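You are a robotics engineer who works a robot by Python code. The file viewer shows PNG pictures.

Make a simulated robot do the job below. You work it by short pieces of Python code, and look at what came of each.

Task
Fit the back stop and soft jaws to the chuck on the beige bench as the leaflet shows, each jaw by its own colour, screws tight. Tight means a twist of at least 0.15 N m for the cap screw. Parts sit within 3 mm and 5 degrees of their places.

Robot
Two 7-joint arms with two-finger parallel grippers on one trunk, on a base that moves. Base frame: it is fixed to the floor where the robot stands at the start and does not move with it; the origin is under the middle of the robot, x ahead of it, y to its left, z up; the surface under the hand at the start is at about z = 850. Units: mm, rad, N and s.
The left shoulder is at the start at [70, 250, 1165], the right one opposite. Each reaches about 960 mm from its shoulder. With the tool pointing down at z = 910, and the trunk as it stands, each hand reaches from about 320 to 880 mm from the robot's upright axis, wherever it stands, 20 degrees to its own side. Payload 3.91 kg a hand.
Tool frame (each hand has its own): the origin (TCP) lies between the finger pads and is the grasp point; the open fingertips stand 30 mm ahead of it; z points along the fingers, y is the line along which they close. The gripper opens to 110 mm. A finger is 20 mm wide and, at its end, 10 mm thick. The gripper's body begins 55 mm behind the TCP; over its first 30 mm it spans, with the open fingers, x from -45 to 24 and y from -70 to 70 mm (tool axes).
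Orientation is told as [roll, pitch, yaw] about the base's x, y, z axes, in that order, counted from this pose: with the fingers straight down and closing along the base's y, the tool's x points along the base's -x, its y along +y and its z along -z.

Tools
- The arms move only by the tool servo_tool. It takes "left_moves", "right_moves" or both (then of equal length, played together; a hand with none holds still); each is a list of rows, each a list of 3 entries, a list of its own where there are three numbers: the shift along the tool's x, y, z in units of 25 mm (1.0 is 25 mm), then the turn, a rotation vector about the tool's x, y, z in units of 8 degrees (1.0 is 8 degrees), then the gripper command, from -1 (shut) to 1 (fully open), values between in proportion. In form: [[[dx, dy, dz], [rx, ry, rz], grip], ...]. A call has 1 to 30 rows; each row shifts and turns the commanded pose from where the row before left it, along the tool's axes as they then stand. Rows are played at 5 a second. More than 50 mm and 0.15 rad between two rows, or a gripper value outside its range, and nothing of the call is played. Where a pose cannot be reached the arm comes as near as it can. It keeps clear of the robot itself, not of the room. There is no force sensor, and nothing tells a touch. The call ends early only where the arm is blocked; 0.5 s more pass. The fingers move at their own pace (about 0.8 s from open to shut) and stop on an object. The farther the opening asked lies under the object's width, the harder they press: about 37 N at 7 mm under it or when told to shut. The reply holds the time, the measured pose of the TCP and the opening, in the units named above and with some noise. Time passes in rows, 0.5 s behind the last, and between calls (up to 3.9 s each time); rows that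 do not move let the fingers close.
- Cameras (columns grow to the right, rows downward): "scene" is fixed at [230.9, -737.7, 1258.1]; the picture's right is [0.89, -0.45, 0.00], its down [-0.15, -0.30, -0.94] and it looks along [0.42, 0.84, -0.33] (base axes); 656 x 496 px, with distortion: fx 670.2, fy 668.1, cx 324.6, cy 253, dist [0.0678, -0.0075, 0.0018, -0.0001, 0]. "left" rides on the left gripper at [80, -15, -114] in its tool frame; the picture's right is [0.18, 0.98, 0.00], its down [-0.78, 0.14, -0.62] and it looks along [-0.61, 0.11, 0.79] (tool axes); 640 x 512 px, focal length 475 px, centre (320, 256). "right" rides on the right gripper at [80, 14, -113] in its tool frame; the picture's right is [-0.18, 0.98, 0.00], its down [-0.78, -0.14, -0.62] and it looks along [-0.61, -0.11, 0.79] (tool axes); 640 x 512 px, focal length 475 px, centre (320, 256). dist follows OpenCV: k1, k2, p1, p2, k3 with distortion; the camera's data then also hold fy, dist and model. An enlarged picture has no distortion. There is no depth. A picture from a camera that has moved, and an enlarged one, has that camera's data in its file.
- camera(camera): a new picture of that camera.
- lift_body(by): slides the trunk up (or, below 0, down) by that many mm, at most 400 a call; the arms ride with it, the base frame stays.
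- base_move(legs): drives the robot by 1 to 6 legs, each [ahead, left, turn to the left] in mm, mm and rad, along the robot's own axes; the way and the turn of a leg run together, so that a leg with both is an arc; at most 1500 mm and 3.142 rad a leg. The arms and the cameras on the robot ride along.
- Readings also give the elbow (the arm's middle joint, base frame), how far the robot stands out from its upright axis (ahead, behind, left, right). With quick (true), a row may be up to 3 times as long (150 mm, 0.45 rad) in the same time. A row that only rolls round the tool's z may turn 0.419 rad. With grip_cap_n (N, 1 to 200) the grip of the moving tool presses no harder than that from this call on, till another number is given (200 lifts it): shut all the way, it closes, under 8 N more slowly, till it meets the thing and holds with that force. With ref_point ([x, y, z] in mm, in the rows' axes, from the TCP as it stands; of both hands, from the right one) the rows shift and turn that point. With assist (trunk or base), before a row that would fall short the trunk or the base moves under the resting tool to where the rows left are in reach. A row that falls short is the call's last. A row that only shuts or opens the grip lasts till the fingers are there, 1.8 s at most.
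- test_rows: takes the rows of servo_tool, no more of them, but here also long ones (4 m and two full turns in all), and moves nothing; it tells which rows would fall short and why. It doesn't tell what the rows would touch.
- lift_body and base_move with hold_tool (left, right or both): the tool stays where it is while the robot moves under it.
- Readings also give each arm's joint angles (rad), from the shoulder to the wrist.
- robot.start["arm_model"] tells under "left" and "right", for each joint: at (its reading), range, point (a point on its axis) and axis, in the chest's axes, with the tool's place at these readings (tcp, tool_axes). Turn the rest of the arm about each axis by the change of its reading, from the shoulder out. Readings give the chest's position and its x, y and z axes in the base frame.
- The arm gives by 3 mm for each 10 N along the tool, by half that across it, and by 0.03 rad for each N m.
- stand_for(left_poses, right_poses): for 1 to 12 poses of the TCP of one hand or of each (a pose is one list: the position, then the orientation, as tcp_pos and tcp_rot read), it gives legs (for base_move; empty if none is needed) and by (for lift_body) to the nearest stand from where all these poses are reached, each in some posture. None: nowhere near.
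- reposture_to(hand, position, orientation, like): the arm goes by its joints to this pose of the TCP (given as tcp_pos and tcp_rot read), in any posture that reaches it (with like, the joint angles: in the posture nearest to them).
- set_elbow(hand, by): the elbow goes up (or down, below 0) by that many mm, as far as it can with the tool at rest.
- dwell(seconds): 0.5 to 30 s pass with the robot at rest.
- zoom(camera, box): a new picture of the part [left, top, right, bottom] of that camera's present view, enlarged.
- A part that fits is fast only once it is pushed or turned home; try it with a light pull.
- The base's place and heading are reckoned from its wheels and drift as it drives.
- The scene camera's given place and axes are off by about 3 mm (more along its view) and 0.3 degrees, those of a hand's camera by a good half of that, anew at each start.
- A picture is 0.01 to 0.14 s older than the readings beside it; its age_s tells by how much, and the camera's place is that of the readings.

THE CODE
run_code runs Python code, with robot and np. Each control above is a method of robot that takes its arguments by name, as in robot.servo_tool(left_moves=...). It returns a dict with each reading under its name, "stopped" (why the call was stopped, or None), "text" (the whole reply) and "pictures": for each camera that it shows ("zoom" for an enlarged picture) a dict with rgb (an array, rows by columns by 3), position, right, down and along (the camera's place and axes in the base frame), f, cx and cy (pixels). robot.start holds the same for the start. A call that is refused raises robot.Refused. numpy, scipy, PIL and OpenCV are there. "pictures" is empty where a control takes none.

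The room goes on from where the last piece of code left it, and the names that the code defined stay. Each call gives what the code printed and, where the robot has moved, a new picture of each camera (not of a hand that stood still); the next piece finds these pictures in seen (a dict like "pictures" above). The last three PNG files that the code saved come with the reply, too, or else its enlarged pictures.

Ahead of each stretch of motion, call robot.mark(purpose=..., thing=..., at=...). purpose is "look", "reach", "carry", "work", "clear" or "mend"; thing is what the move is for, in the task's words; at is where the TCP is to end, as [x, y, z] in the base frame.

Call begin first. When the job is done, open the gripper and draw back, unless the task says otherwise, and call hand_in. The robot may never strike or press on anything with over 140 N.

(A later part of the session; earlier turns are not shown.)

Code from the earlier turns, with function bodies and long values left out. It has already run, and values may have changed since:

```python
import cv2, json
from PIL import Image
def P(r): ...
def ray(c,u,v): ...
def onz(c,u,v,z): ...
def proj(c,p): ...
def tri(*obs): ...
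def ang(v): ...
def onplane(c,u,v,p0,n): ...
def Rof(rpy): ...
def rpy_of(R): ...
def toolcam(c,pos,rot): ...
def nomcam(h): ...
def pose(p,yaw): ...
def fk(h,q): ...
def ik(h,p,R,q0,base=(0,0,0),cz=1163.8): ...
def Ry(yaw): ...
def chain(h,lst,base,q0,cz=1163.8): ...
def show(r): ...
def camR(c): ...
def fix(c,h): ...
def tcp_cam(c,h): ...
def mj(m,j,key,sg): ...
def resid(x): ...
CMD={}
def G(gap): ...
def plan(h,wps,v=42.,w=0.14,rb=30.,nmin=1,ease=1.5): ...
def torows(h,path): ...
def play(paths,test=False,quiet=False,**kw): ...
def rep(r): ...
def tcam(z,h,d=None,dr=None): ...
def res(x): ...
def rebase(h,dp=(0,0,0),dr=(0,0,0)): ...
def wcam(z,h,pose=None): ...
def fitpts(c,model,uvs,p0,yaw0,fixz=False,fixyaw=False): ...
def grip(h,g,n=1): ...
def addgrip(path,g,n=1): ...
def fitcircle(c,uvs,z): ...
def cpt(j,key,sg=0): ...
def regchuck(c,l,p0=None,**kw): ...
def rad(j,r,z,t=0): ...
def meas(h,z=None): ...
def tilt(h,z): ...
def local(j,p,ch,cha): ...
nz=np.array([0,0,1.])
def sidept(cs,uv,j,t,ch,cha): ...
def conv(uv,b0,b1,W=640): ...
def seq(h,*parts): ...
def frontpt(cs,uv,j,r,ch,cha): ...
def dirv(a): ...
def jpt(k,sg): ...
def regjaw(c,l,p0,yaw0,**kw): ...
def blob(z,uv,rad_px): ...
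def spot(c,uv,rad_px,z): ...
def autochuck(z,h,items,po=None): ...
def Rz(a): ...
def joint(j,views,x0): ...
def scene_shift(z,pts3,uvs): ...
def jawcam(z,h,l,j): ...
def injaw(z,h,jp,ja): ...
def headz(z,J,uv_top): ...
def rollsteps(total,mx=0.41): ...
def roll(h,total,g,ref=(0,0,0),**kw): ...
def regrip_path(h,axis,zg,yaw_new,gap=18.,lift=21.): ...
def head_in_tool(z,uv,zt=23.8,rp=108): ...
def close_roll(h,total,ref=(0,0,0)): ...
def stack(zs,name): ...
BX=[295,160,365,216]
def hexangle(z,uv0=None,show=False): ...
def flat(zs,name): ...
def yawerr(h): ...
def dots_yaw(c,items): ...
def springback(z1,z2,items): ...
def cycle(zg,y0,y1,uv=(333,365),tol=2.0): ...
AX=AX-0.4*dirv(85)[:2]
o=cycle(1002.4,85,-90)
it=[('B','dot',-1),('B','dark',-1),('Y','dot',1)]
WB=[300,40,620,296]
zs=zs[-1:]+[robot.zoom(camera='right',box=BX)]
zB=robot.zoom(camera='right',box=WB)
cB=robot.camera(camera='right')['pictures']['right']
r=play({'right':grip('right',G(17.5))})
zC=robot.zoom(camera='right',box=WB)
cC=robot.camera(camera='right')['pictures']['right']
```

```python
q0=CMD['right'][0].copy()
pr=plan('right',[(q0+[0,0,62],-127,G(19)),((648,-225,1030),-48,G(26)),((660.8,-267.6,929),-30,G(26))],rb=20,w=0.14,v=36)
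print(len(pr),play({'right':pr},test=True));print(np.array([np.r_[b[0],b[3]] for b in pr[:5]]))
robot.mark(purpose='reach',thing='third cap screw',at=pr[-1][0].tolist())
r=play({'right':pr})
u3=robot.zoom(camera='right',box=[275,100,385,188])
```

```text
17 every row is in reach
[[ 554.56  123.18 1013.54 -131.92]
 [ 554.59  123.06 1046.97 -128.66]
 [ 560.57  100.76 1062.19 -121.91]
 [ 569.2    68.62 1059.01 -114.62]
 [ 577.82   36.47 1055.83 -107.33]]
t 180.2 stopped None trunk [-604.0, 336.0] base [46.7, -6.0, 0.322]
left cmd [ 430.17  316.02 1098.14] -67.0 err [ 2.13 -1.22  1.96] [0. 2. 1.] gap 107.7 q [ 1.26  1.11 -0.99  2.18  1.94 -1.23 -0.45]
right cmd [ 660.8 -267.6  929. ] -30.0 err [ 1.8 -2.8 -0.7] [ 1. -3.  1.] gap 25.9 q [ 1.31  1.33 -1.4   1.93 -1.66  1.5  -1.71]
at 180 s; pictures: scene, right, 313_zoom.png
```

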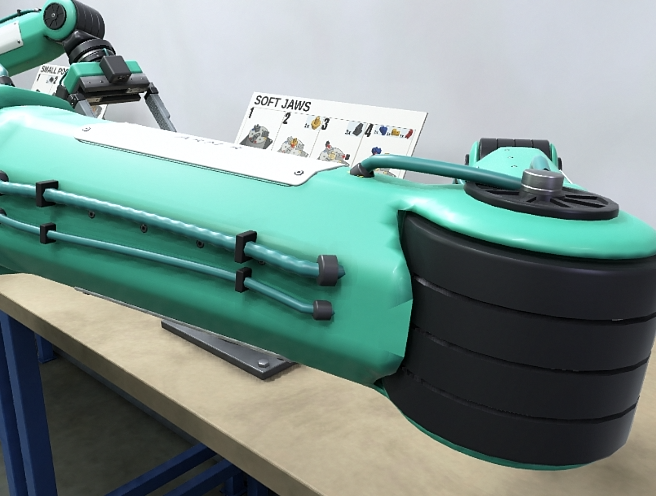

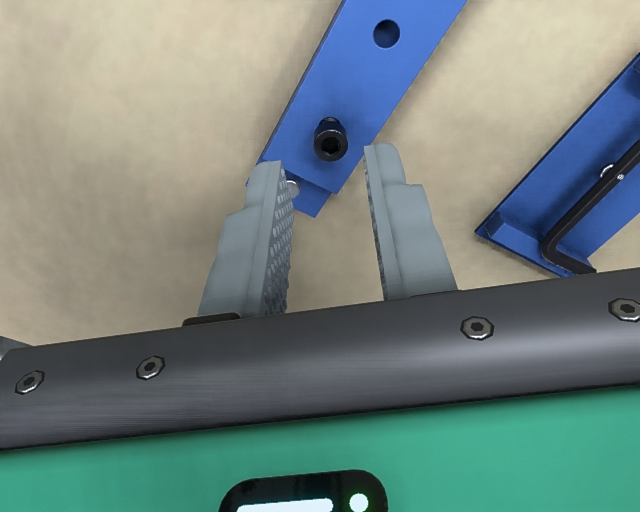

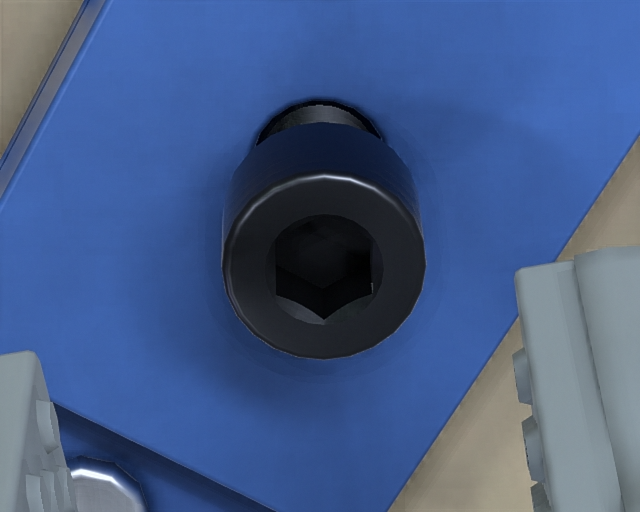

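```python
por=meas('right',u3);c=wcam(u3,'right',por)
for z in(877,878,879): print(z,spot(c,(324,266),96,z)[0])
x,_=spot(c,(324,266),96,878.0);x=x[:2]+0.8*dirv(150)[:2]
pr=plan('right',[((x[0],x[1],901.6),-30,G(21))],v=10,nmin=4)
pr=addgrip(addgrip(addgrip(pr,G(15)),G(9)),-1)
robot.mark(purpose='reach',thing='third cap screw',at=pr[-1][0].tolist())
r=play({'right':pr})
v3=robot.zoom(camera='right',box=[270,125,380,213])
```

```text
877 [ 660.66 -265.23    6.36]
878 [ 660.29 -264.95    6.32]
879 [ 659.91 -264.67    6.29]
t 183.4 stopped None trunk [-604.0, 336.0] base [46.7, -6.0, 0.322]
left cmd [ 430.17  316.02 1098.14] -67.0 err [ 2.23 -1.32  1.96] [0. 2. 1.] gap 107.7 q [ 1.26  1.11 -0.99  2.18  1.94 -1.23 -0.45]
right cmd [ 659.59 -264.55  901.6 ] -30.0 err [ 3.31 -2.35 -1.7 ] [-1. -4.  7.] gap 11.4 q [ 1.26  1.31 -1.42  1.92 -1.7   1.45 -1.71]
at 183 s; pictures: scene, right, 316_zoom.png
```

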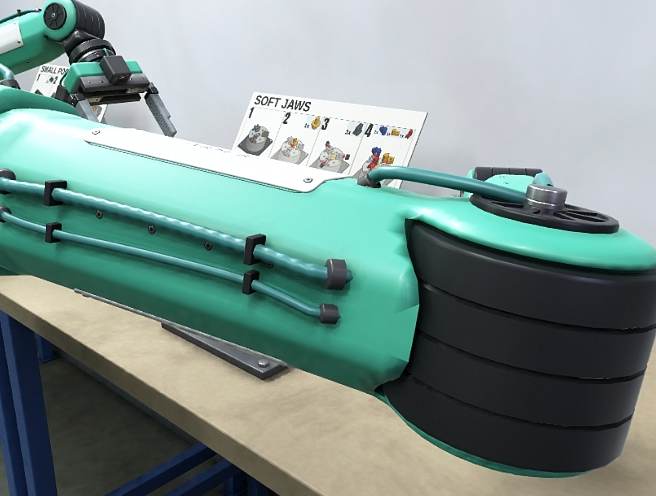

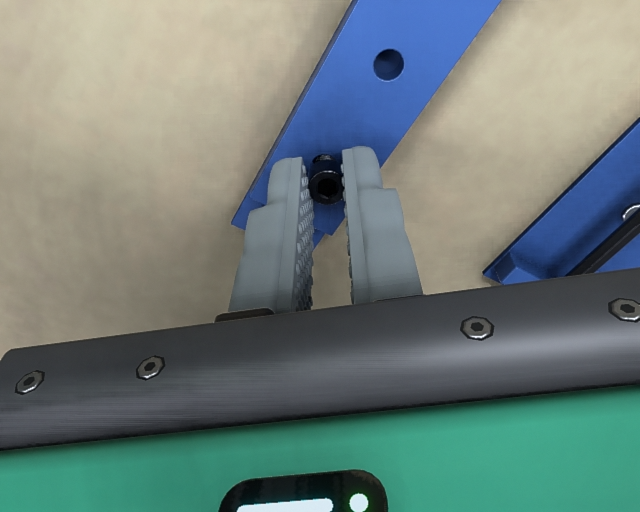

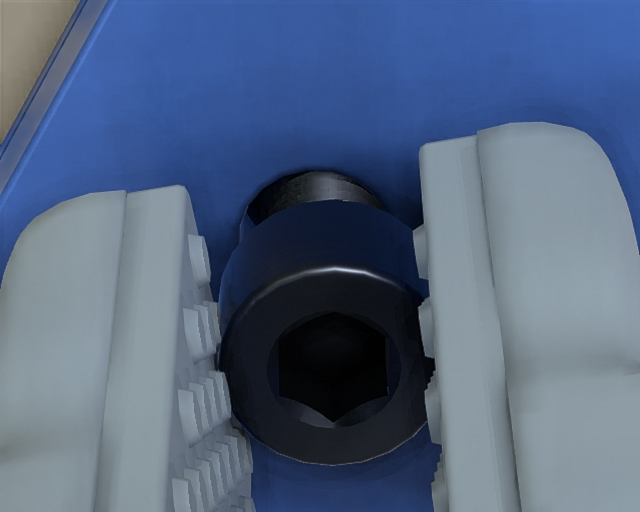

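```python
SH=onplane(tcam(v3,'right'),333,368,np.array([0,0,23.8]),nz);print(SH)
q0=CMD['right'][0].copy();yw=52
tgt=rad('R',72.0,1027,0.5)-Ry(yw)@np.array([SH[0],0,0])+[0,1,0]
pr=seq('right',lambda:plan('right',[(q0+[0,0,22],-30,-1)],v=10),lambda:plan('right',[(q0+[-20,30,130],-15,-1),((tgt[0]+2,tgt[1]-8,1050),47,-1),(tgt,yw,-1)],rb=25,v=34,w=0.13))
print(len(pr),play({'right':pr},test=True));print(np.array([np.r_[b[0],b[3]] for b in pr[-5:]]))
robot.mark(purpose='carry',thing='cap screw for the red jaw',at=tgt.tolist())
r=play({'right':pr})
w1=robot.zoom(camera='right',box=[220,50,440,226])
w2=robot.zoom(camera='left',box=[175,95,295,215])
w5=robot.zoom(camera='scene',box=[195,222,265,290])
```

```text
[ 0.09 -0.09 23.8 ]
19 every row is in reach
[[ 522.86  -50.48 1044.93   29.92]
 [ 505.96  -23.84 1046.86   36.43]
 [ 489.08    2.82 1048.63   42.95]
 [ 477.35   24.03 1036.92   49.84]
 [ 476.49   27.48 1027.     52.  ]]
t 188.2 stopped None trunk [-604.0, 336.0] base [46.7, -6.0, 0.322]
left cmd [ 430.17  316.02 1098.14] -67.0 err [1.13 2.28 2.06] [-1.  2.  1.] gap 107.7 q [ 1.27  1.11 -0.99  2.18  1.95 -1.24 -0.45]
right cmd [ 476.49   27.48 1027.  ] 52.0 err [-0.89 -2.48  0.2 ] [ 2. -5.  3.] gap 11.4 q [ 1.52  0.64 -1.36  2.23 -1.5   1.74 -2.14]
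at 188 s; pictures: scene, right, 320_zoom.png, 321_zoom.png, 322_zoom.png
```

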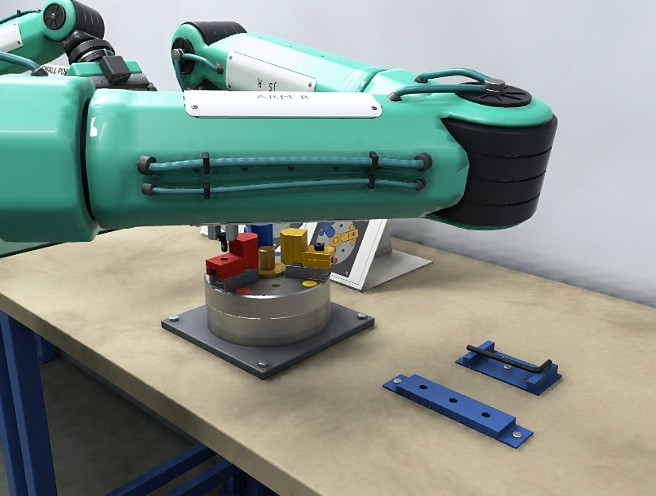

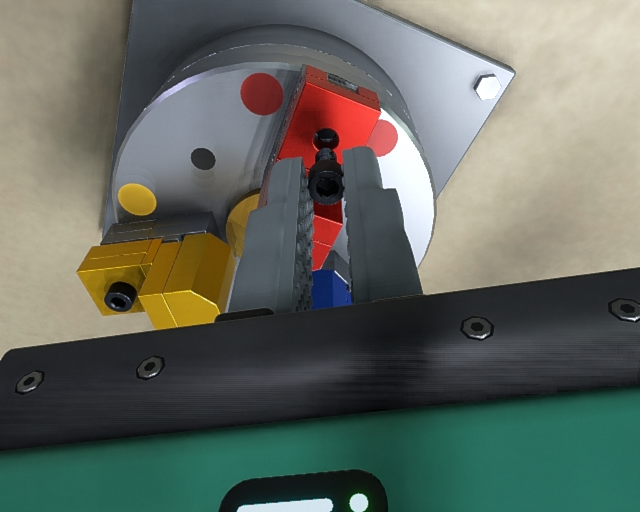

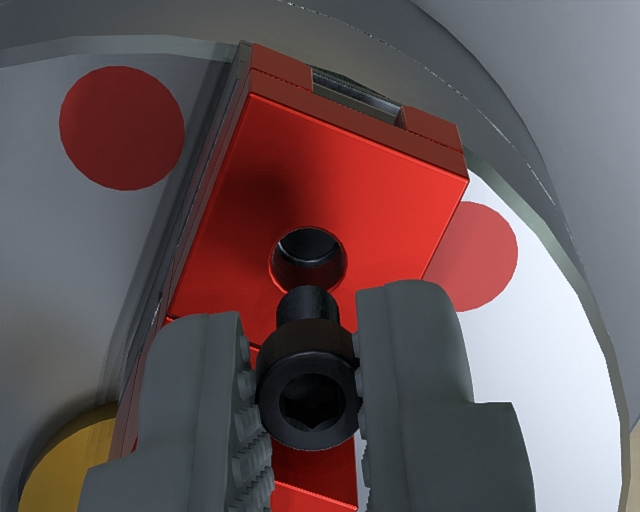

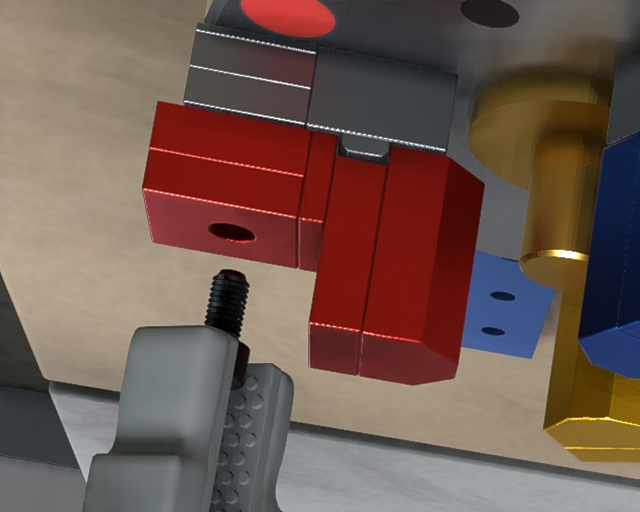

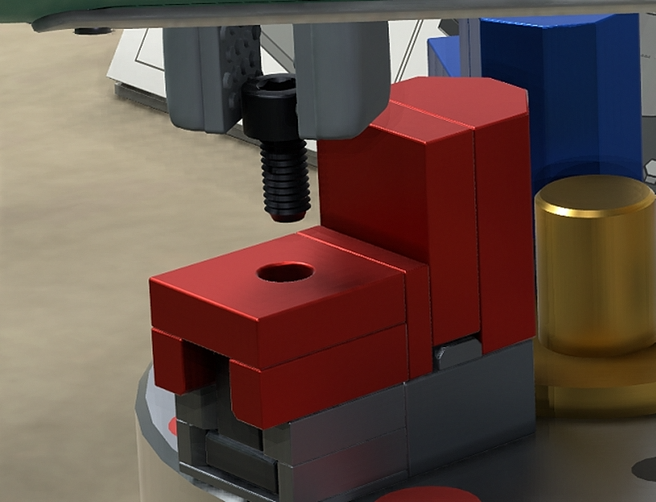

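```python
Jh=jawcam(w1,'right',[('out',1,250,92),('out',-1,468,180),('outb',1,252,43),('outb',-1,457,124),('seam',1,167,318),('hole',0,308,261),('step',-1,357,509)],'R')
Jl=jawcam(w2,'left',[('out',-1,143,189),('out',1,152,241),('outb',-1,158,101),('seam',-1,299,217),('seam',1,299,267),('stepb',-1,323,221),('step',-1,309,322),('step',1,308,367),('tseam',-1,362,332),('tseam',1,360,374),('sh',-1,422,342),('shb',-1,448,155),('hole',0,231,232)],'R')
Js=jawcam(w5,'scene',[('out',1,257,319),('out',-1,149,279),('seam',1,405,271),('step',1,426,143),('tseam',1,474,129),('tseam',-1,380,97),('sh',1,528,113),('shb',1,535,336),('outb',1,262,430),('hole',0,285,272)],'R')
ch_=injaw(w1,'right',*Jh);cl_=injaw(w2,'left',*Jl);cs_=injaw(w5,'scene',*Js)
hp,e=tri((ch_,308,261),(cl_,231,232),(cs_,285,272));print('hole',hp,e)
tp,e=tri((ch_,308,313),(cl_,230,282),(cs_,287,206));print('tip thread',tp,e)
print('head top',tri((ch_,312,401),(cs_,277,85)),tri((ch_,312,401),(cl_,219,385)))
w3=robot.zoom(camera='right',box=[285,115,375,205])
w4=robot.zoom(camera='left',box=[195,125,250,169])
w6=robot.zoom(camera='scene',box=[208,228,248,266])
```

```text
right jaw [475.42  25.94 951.48] 200.45 1.23
left jaw [473.79  26.36 949.  ] 200.73 1.09
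scene jaw [474.    24.96 950.95] 198.06 3.32
hole [ 0.36  0.04 19.58] [0.05, 0.06, 0.11]
tip thread [-1.26 -0.56 30.89] [0.1, 0.07, 0.14]
head top (array([-0.78, -0.76, 52.66]), [0.26, 0.26]) (array([-1.85, -0.45, 53.1 ]), [0.95, 0.95])
at 188 s; pictures: 324_zoom.png, 325_zoom.png, 326_zoom.png
```

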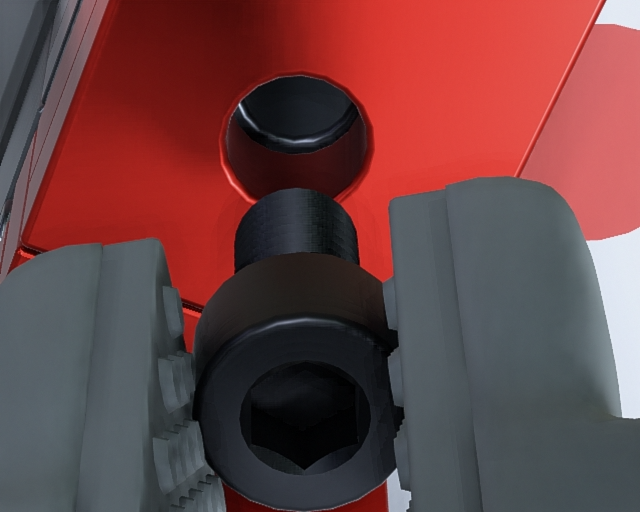

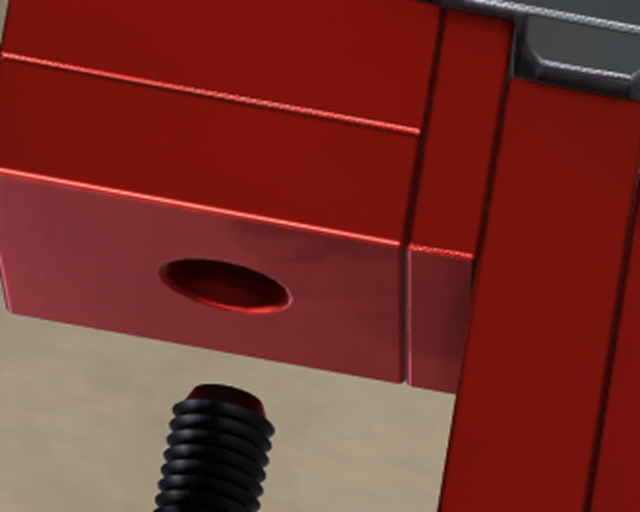

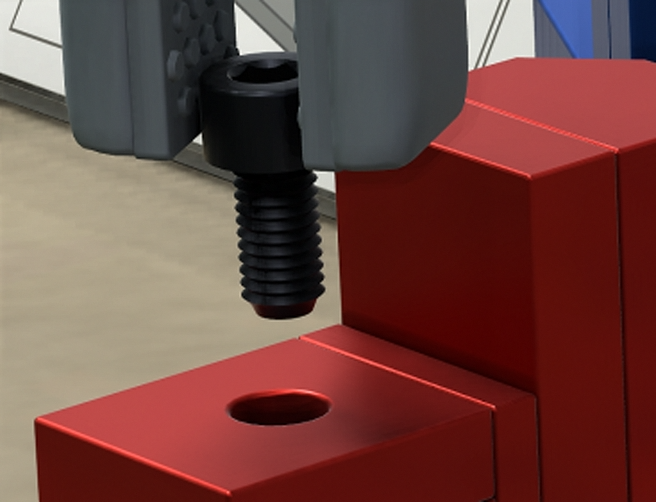

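```python
ch_=injaw(w3,'right',*Jh);cl_=injaw(w4,'left',*Jl);cs_=injaw(w6,'scene',*Js)
hp,e=tri((ch_,297,139),(cl_,226,286),(cs_,280,407));print('hole',hp,e)
tp,e=tri((ch_,297,241),(cl_,224,420),(cs_,284,294));print('tip thread',tp,e)
nh=fitcircle(ch_,[(240,110),(265,134),(297,140),(330,132),(355,108)],8.3);print('nut hole',nh)
aim=(hp[:2]+nh[0][:2])/2;off=aim-tp[:2];print(off)
p0=CMD['right'][0].copy();o=off[0]*dirv(200.5)+off[1]*dirv(290.5)
dz=-23.3-(tp[2]-30.84);print(dz)
pr=plan('right',[(p0+o+[0,0,-4],52,-1),(p0+o+[0,0,-12],52,-1),(p0+o+[0,0,dz],92,-1)],v=4,rb=1,w=0.14)
print(np.array([np.r_[b[0],b[3]] for b in pr]),play({'right':pr},test=True))
robot.mark(purpose='carry',thing='cap screw into the red jaw',at=pr[-1][0].tolist())
r=play({'right':pr})
x1=robot.zoom(camera='right',box=[270,125,380,213])
x2=robot.zoom(camera='left',box=[195,125,250,169])
x4=robot.zoom(camera='scene',box=[203,236,253,274])
```

```text
hole [ 0.24  0.11 19.63] [0.19, 0.23, 0.03]
tip thread [-1.44 -0.49 30.6 ] [0.09, 0.25, 0.17]
nut hole (array([-0.16, -0.24,  4.65]), 0.04)
[1.47 0.42]
-23.05530327646696
[[ 476.14   27.22 1025.86   52.  ]
 [ 475.26   26.58 1022.37   52.  ]
 [ 475.25   26.57 1018.71   52.  ]
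 [ 475.25   26.57 1015.05   52.83]
 [ 475.25   26.57 1012.75   60.15]
 [ 475.25   26.57 1010.72   67.5 ]
 [ 475.25   26.57 1008.68   74.85]
 [ 475.25   26.57 1006.65   82.2 ]
 [ 475.25   26.57 1004.62   89.55]
 [ 475.25   26.57 1003.94   92.  ]] every row is in reach
t 190.5 stopped None trunk [-604.0, 336.0] base [46.6, -6.0, 0.322]
left cmd [ 430.17  316.02 1098.14] -67.0 err [0.63 2.48 1.96] [-1.  2.  1.] gap 107.7 q [ 1.26  1.11 -0.99  2.18  1.94 -1.23 -0.45]
right cmd [ 475.25   26.57 1003.94] 92.0 err [-0.45 -0.57  1.16] [ 5. -1. -1.] gap 11.9 q [ 1.48  0.65 -1.39  2.24 -1.56  1.71 -2.84]
at 191 s; pictures: scene, right, 329_zoom.png, 330_zoom.png, 331_zoom.png
```

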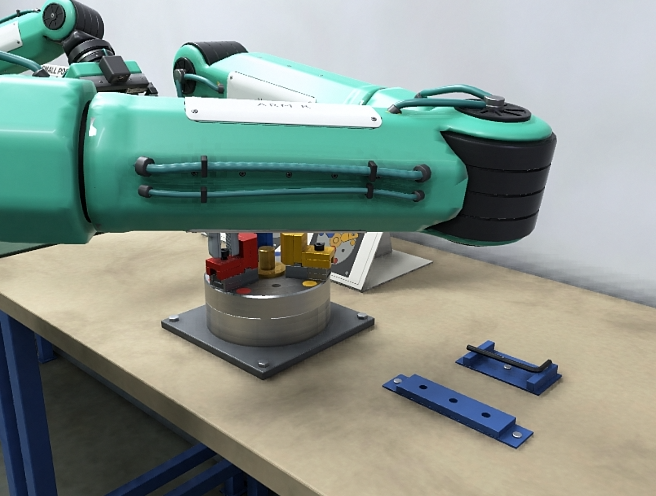

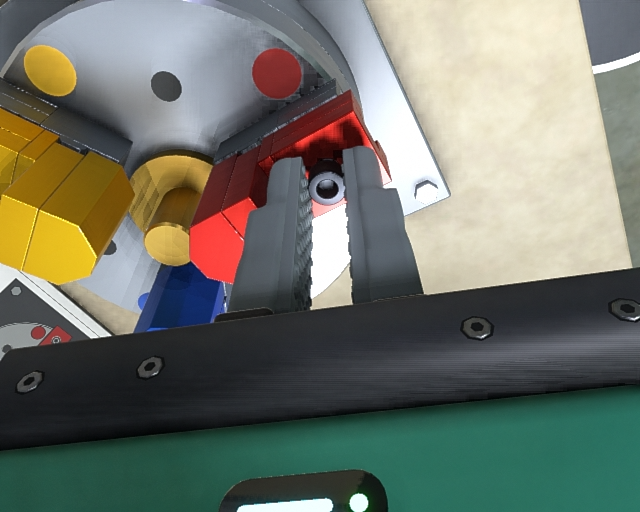

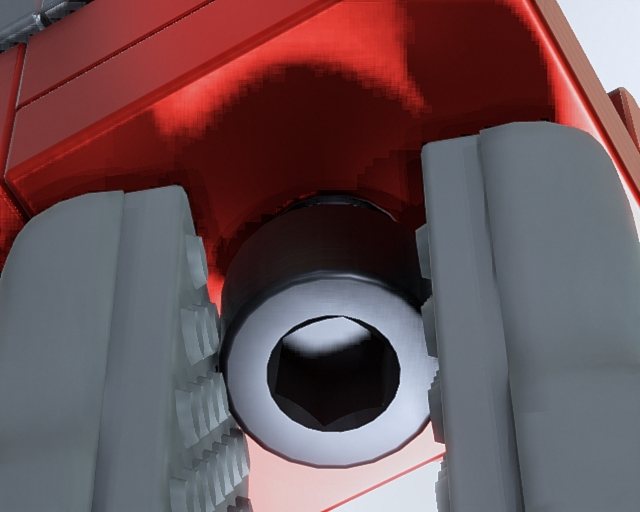

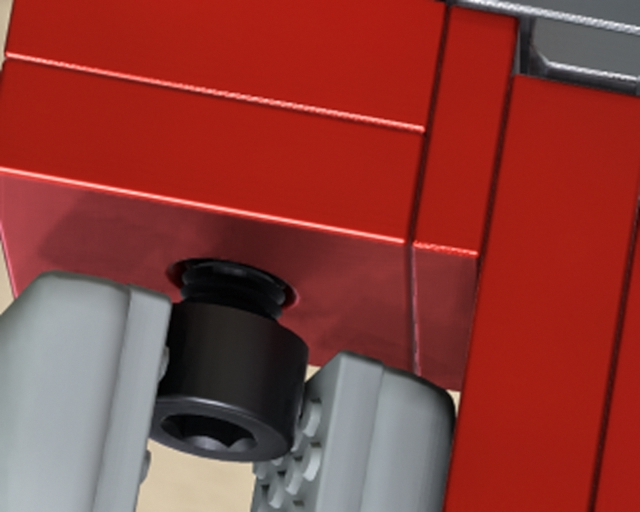

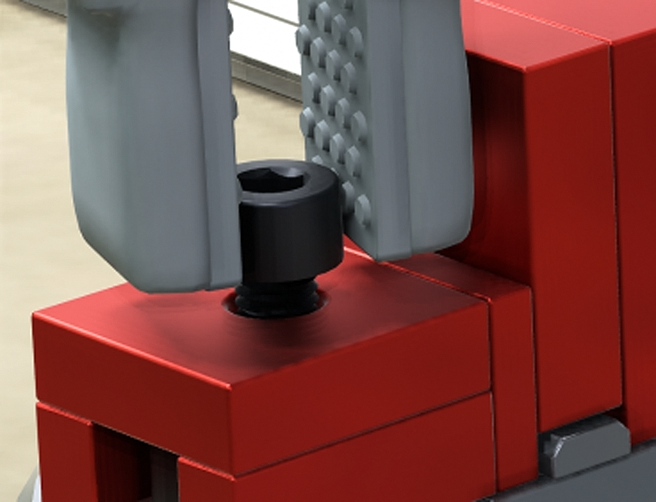

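```python
robot.mark(purpose='work',thing='cap screw of the red jaw',at=CMD['right'][0].tolist())
r=roll('right',np.radians(287),-1);rep(r)
x1=robot.zoom(camera='right',box=[270,125,380,213])
x2=robot.zoom(camera='left',box=[195,125,250,169])
x4=robot.zoom(camera='scene',box=[203,236,253,274])
```

```text
t 193.8 stopped None trunk [-604.0, 336.0] base [46.7, -6.0, 0.323]
left cmd [ 430.17  316.02 1098.14] -67.0 err [1.13 2.58 2.36] [-0.  1.  3.] gap 107.7 q [ 1.27  1.11 -0.98  2.18  1.95 -1.24 -0.45]
right cmd [ 475.25   26.57 1003.94] -195.0 err [ 0.55 -0.97  0.16] [ 2. -1.  6.] gap 11.9 q [ 1.5   0.65 -1.41  2.24 -1.55  1.7   2.16]
at 194 s; pictures: scene, right, 334_zoom.png, 335_zoom.png, 336_zoom.png
```

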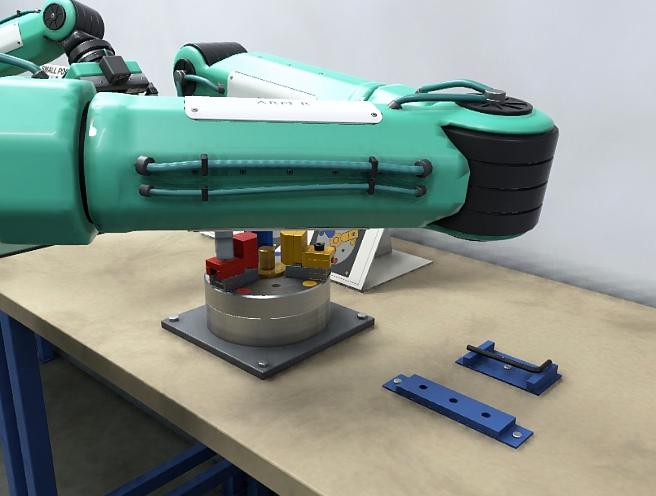

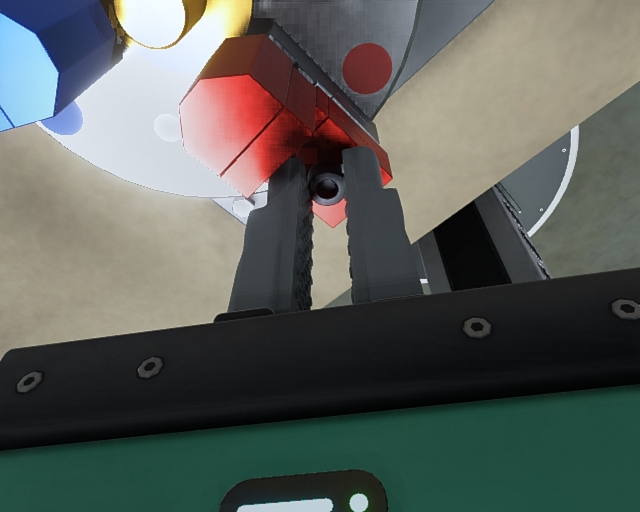

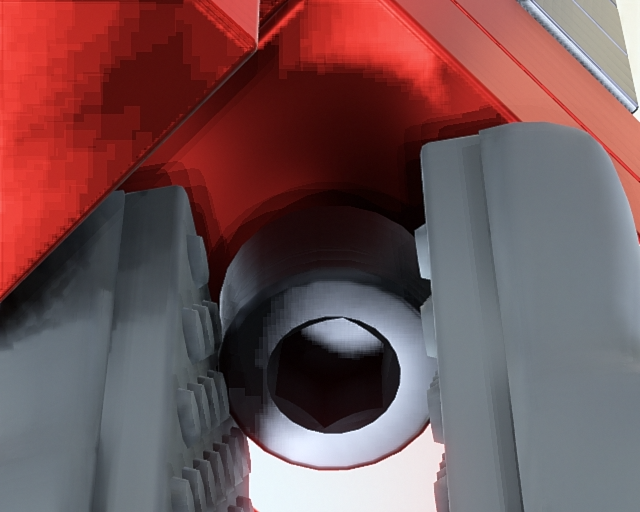

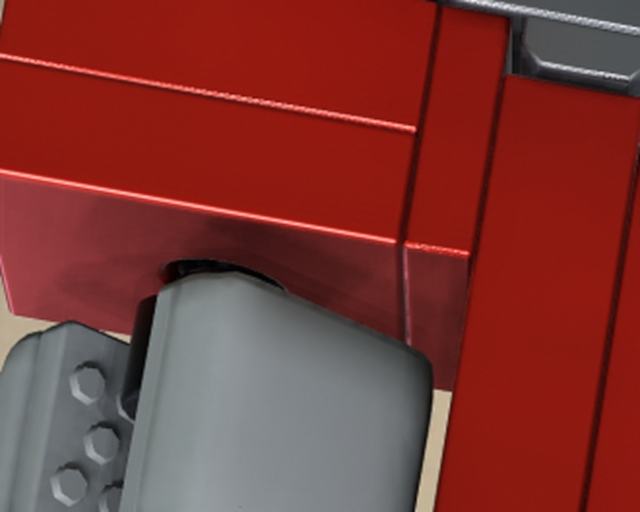

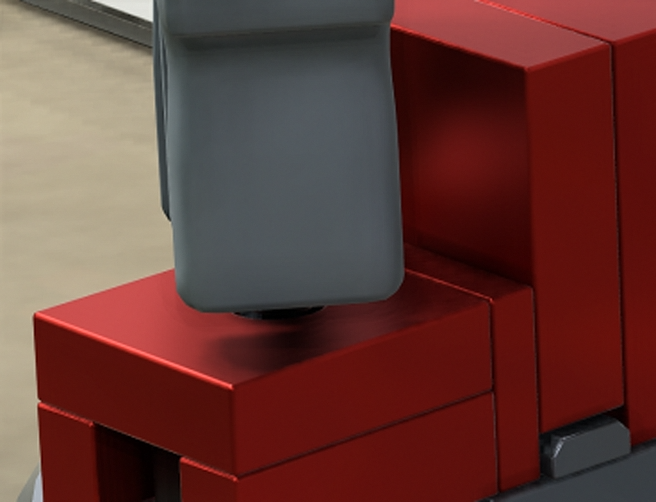

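```python
AX=CMD['right'][0][:2].copy();zs=[]
for zg in(1004.6,1003.8):
    o=cycle(zg,53,-195)
    if o is None: break
    zs+=list(o)
if zs: flat(zs,'steps.png')
Image.fromarray(P(robot.zoom(camera='left',box=[195,125,250,169]))['rgb']).save('sc.png')
```

```text
head in tool [-0.99  1.46  6.4 ] z 1004.2
t 201.0 stopped None trunk [-604.0, 336.0] base [46.7, -6.0, 0.322]
left cmd [ 430.17  316.02 1098.14] -67.0 err [1.13 2.28 1.96] [-1.  2.  1.] gap 107.7 q [ 1.26  1.11 -0.99  2.18  1.94 -1.23 -0.45]
right cmd [ 476.81   27.11 1004.6 ] -195.0 err [ 1.19 -2.31 -1.5 ] [ 2. -1.  4.] gap 11.8 q [ 1.49  0.65 -1.41  2.24 -1.55  1.7   2.16]
head in tool [-0.68  1.12  6.41] z 1003.2
t 208.5 stopped None trunk [-604.0, 336.0] base [46.7, -6.0, 0.322]
left cmd [ 430.17  316.02 1098.14] -67.0 err [1.13 2.38 2.06] [-1.  2.  1.] gap 107.7 q [ 1.27  1.12 -1.    2.18  1.95 -1.22 -0.46]
right cmd [ 476.32   26.94 1003.8 ] -195.0 err [-0.22 -1.64 -1.2 ] [ 0.  0. -1.] gap 12.2 q [ 1.49  0.65 -1.41  2.24 -1.56  1.7   2.17]
at 208 s; pictures: scene, steps.png, sc.png
```

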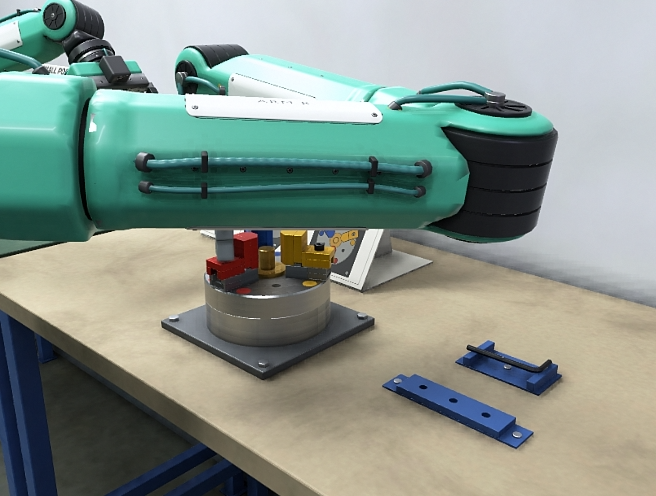

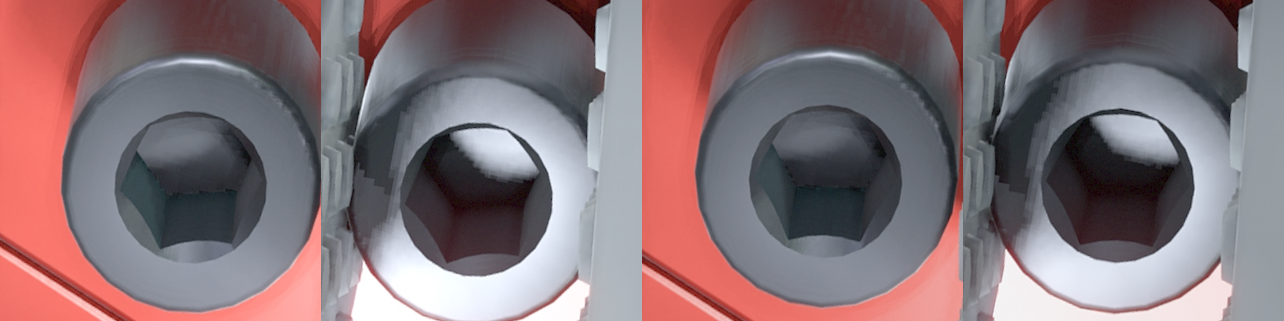

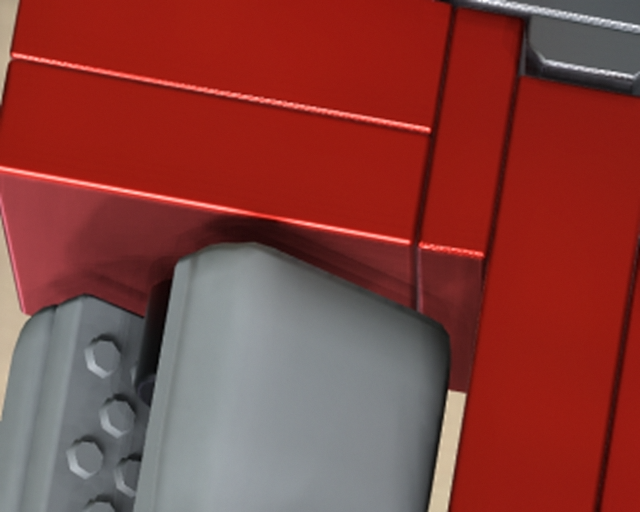

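```python
AX=AX+np.array([-0.4,1.0]);zs=[]
for zg in(1003.3,1002.8):
    o=cycle(zg,53,-195)
    if o is None: break
    zs+=list(o)
if zs: flat(zs,'steps.png')
Image.fromarray(P(robot.zoom(camera='left',box=[195,125,250,169]))['rgb']).save('sc.png')
```

```text
head in tool [0.89 0.52 6.3 ] z 1002.3
t 215.7 stopped None trunk [-604.0, 336.0] base [46.7, -6.0, 0.322]
left cmd [ 430.17  316.02 1098.14] -67.0 err [0.93 2.18 2.16] [-0.  1.  3.] gap 107.7 q [ 1.28  1.11 -1.    2.18  1.95 -1.23 -0.45]
right cmd [ 473.46   27.09 1003.3 ] -195.0 err [ 0.24 -1.09 -1.5 ] [ 6. -8.  0.] gap 12.3 q [ 1.51  0.65 -1.42  2.25 -1.55  1.68  2.18]
head in tool [ 0.31 -0.24  6.39] z 1001.3
t 223.1 stopped None trunk [-604.0, 336.0] base [46.7, -6.0, 0.322]
left cmd [ 430.17  316.02 1098.14] -67.0 err [1.13 2.38 2.06] [-1.  2.  1.] gap 107.7 q [ 1.28  1.11 -1.    2.18  1.95 -1.23 -0.45]
right cmd [ 474.85   27.57 1002.8 ] -195.0 err [ 0.15 -1.47 -1.4 ] [-0. -4. -2.] gap 11.7 q [ 1.41  0.63 -1.33  2.24 -1.59  1.76  2.18]
at 223 s; pictures: scene, steps.png, sc.png
```

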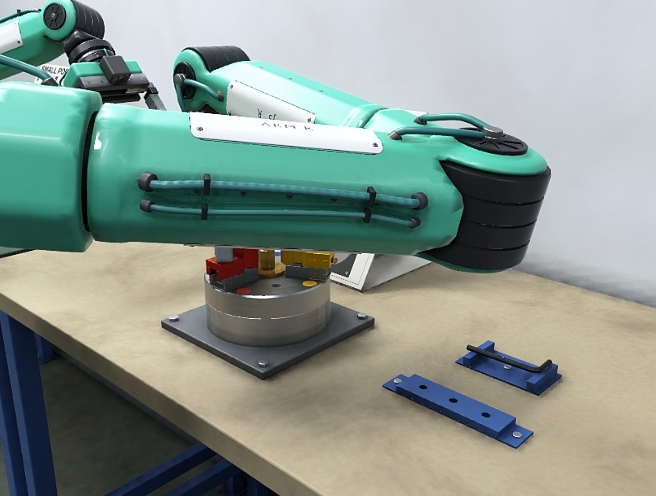

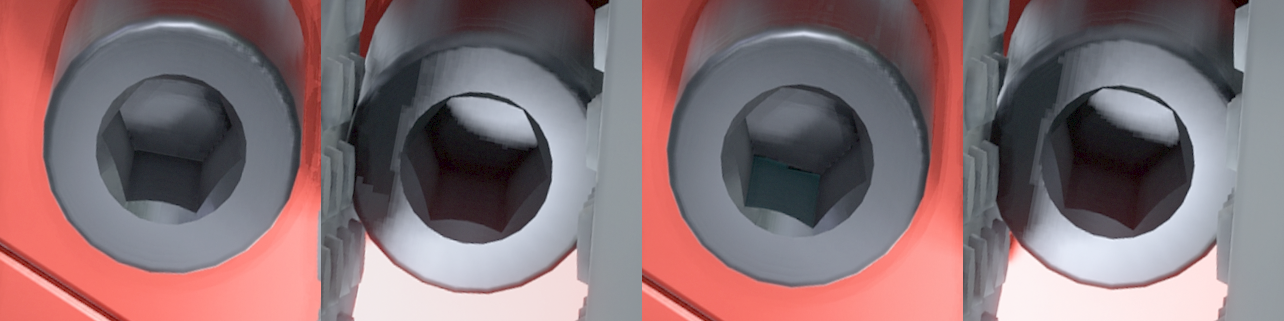

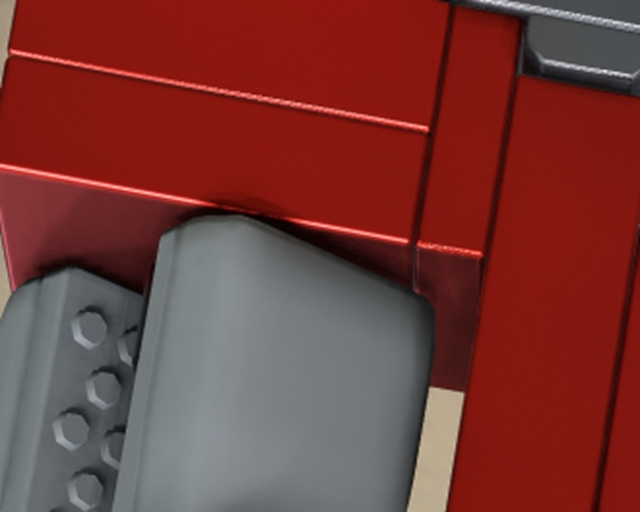

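```python
o=cycle(1003.7,53,-165)
zs=list(o)
r=roll('right',np.radians(30),-1);rep(r);zs.append(robot.zoom(camera='right',box=BX))
flat(zs,'steps.png')
WB=[0,0,440,352]
zB=robot.zoom(camera='right',box=WB)
Image.fromarray(P(zB)['rgb']).save('bc.png')
Image.fromarray(P(robot.zoom(camera='left',box=[195,125,250,169]))['rgb']).save('sc.png')
```

```text
head in tool [0.46 0.04 6.29] z 1002.4
t 230.3 stopped None trunk [-604.0, 336.0] base [46.7, -6.0, 0.322]
left cmd [ 430.17  316.02 1098.14] -67.0 err [1.03 2.28 1.96] [-1.  2.  1.] gap 107.7 q [ 1.27  1.12 -1.    2.18  1.95 -1.22 -0.45]
right cmd [ 474.85   27.57 1003.7 ] -165.0 err [ 0.35 -1.27  0.1 ] [ 2. -7.  2.] gap 10.5 q [ 1.48  0.64 -1.4   2.24 -1.57  1.71  1.65]
t 231.3 stopped None trunk [-604.0, 336.0] base [46.7, -6.0, 0.322]
left cmd [ 430.17  316.02 1098.14] -67.0 err [1.03 2.18 2.16] [-1.  2.  1.] gap 107.7 q [ 1.27  1.12 -1.    2.18  1.95 -1.23 -0.45]
right cmd [ 474.85   27.57 1003.7 ] -195.0 err [ 0.45 -1.17  0.1 ] [ 2. -9.  3.] gap 10.6 q [ 1.47  0.64 -1.39  2.24 -1.57  1.72  2.17]
at 231 s; pictures: scene, steps.png, bc.png, sc.png
```

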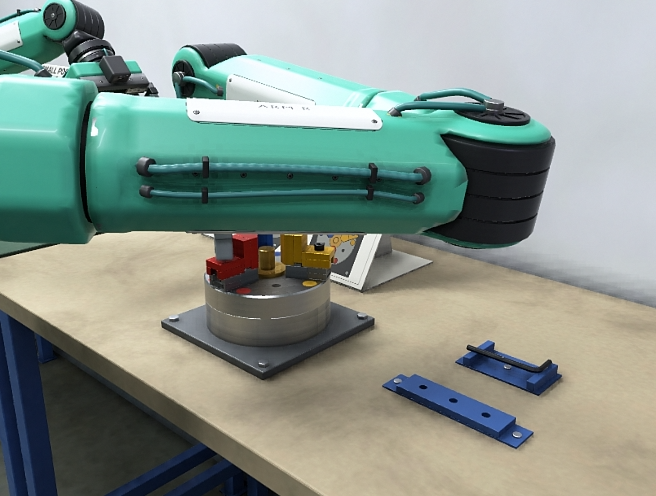

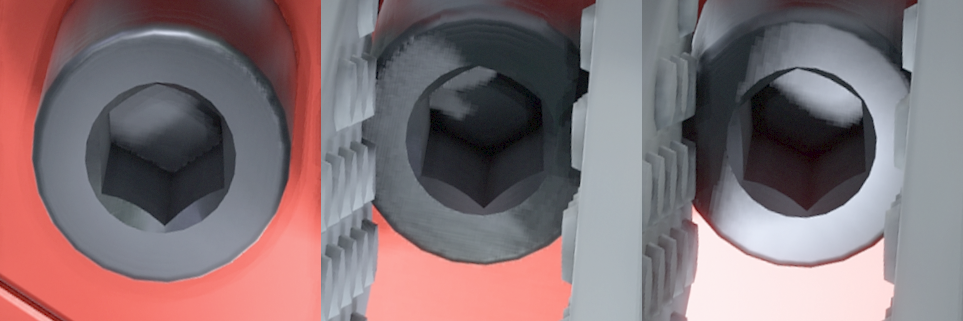

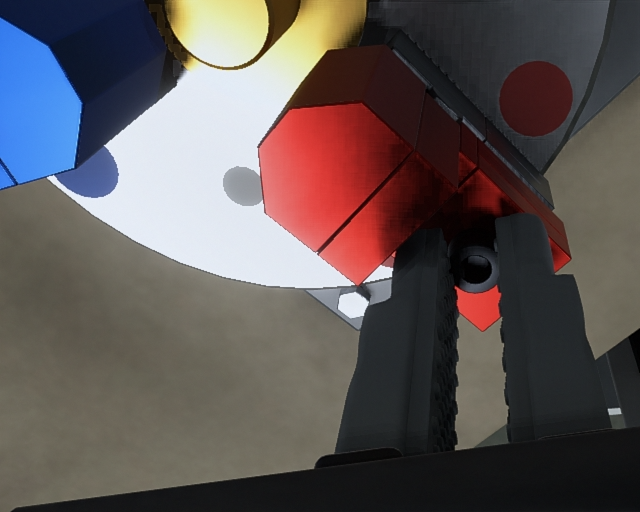

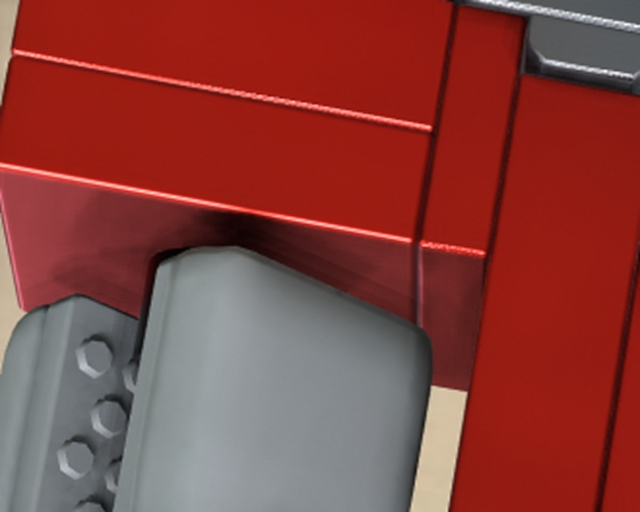

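```python
it=[('R','dot',-1),('R','dark',-1),('B','dot',1)]
cB=robot.camera(camera='right')['pictures']['right']
r=play({'right':grip('right',G(17.5))})
zC=robot.zoom(camera='right',box=WB);cC=robot.camera(camera='right')['pictures']['right']
springback(zB,zC,it);springback(cB,cC,it)
def spring_pts(z1,z2,pts):
    g=[cv2.cvtColor(P(z)['rgb'],cv2.COLOR_RGB2GRAY) for z in(z1,z2)];g[1]=np.clip(g[1]*(g[0].mean()/g[1].mean()),0,255).astype(np.uint8)
    uv=np.array([p[:2] for p in pts],np.float32);uv2,st,_=cv2.calcOpticalFlowPyrLK(g[0],g[1],uv,None,winSize=(21,21),maxLevel=1)
    c=wcam(z1,'right');A=np.array([onz(c,*u,p[2]) for u,p in zip(uv,pts)])[:,:2];B=np.array([onz(c,*u,p[2]) for u,p in zip(uv2,pts)])[:,:2]
    a,b=A-A.mean(0),B-B.mean(0);d=np.arctan2(np.sum(a[:,0]*b[:,1]-a[:,1]*b[:,0]),np.sum(a*b));print('corner spring-back %.4f rad = %.2f N m'%(d,d/0.03),(uv2-uv).round(1).tolist())
spring_pts(zB,zC,[(259,148,993),(265,211,993),(363,101,993),(81,101,993),(76,167,993),(484,331,971),(570,260,971)])
```

```text
t 231.8 stopped None trunk [-604.0, 336.0] base [46.7, -6.0, 0.322]
left cmd [ 430.17  316.02 1098.14] -67.0 err [1.53 2.28 1.86] [-1.  2.  1.] gap 107.7 q [ 1.27  1.12 -1.    2.18  1.95 -1.23 -0.45]
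right cmd [ 474.85   27.57 1003.7 ] -195.0 err [ 2.25 -1.37 -0.9 ] [-0. -8.  1.] gap 17.9 q [ 1.47  0.64 -1.39  2.24 -1.57  1.72  2.17]
(array([542.96,  53.67, 929.99]), np.float64(80.498), 1.22) (array([541.68,  58.87, 923.77]), np.float64(81.4), 3.32)
spring-back 0.0157 rad = 0.52 N m
(array([543.  ,  57.2 , 924.66]), np.float64(81.193), 2.14) (array([543.  ,  58.28, 926.08]), np.float64(82.183), 1.42)
spring-back 0.0173 rad = 0.58 N m
corner spring-back 0.0379 rad = 1.26 N m [[-0.4000000059604645, 5.699999809265137], [0.0, 4.699999809265137], [-0.4000000059604645, 4.900000095367432], [-0.800000011920929, 7.599999904632568], [-0.20000000298023224, 7.300000190734863], [22.0, -4.5], [4.0, 1.600000023841858]]
at 232 s; pictures: scene, right, 374_zoom.png
```

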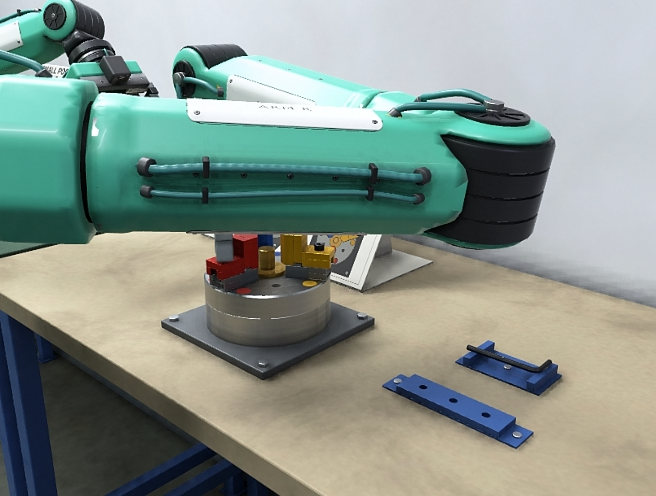

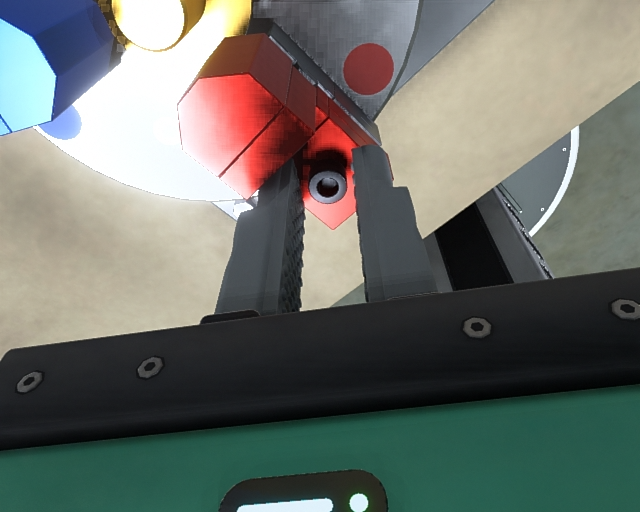

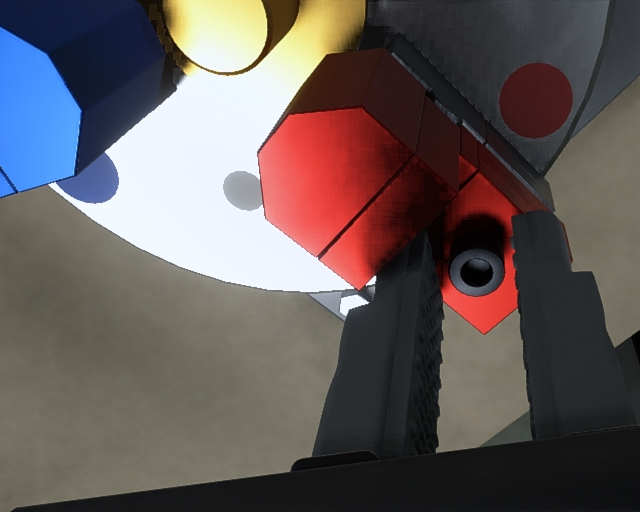

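```python
r=roll('right',np.radians(-67),G(17.5));zs=[robot.zoom(camera='right',box=BX)]
r=close_roll('right',np.radians(32));rep(r);zs.append(robot.zoom(camera='right',box=BX))
r=roll('right',np.radians(30),-1);rep(r);zs.append(robot.zoom(camera='right',box=BX))
flat(zs,'steps.png')
zB=robot.zoom(camera='right',box=WB);Image.fromarray(P(zB)['rgb']).save('bc.png')
```

```text
t 234.8 stopped None trunk [-604.0, 336.0] base [46.7, -6.0, 0.322]
left cmd [ 430.17  316.02 1098.14] -67.0 err [1.03 2.18 2.06] [-1.  2.  1.] gap 107.7 q [ 1.28  1.11 -1.    2.18  1.95 -1.23 -0.45]
right cmd [ 474.85   27.57 1003.7 ] -160.0 err [ 0.75 -0.97 -0.6 ] [ 1. -1. 13.] gap 10.9 q [ 1.48  0.64 -1.39  2.24 -1.55  1.71  1.55]
t 235.9 stopped None trunk [-604.0, 336.0] base [46.7, -6.0, 0.322]
left cmd [ 430.17  316.02 1098.14] -67.0 err [1.23 2.38 1.96] [-1.  2.  1.] gap 107.7 q [ 1.28  1.11 -1.    2.18  1.95 -1.23 -0.45]
right cmd [ 474.85   27.57 1003.7 ] -190.0 err [ 0.55 -1.37 -0.5 ] [ 6. -6.  6.] gap 11.7 q [ 1.48  0.64 -1.39  2.24 -1.56  1.71  2.08]
at 236 s; pictures: scene, right, steps.png, bc.png
```

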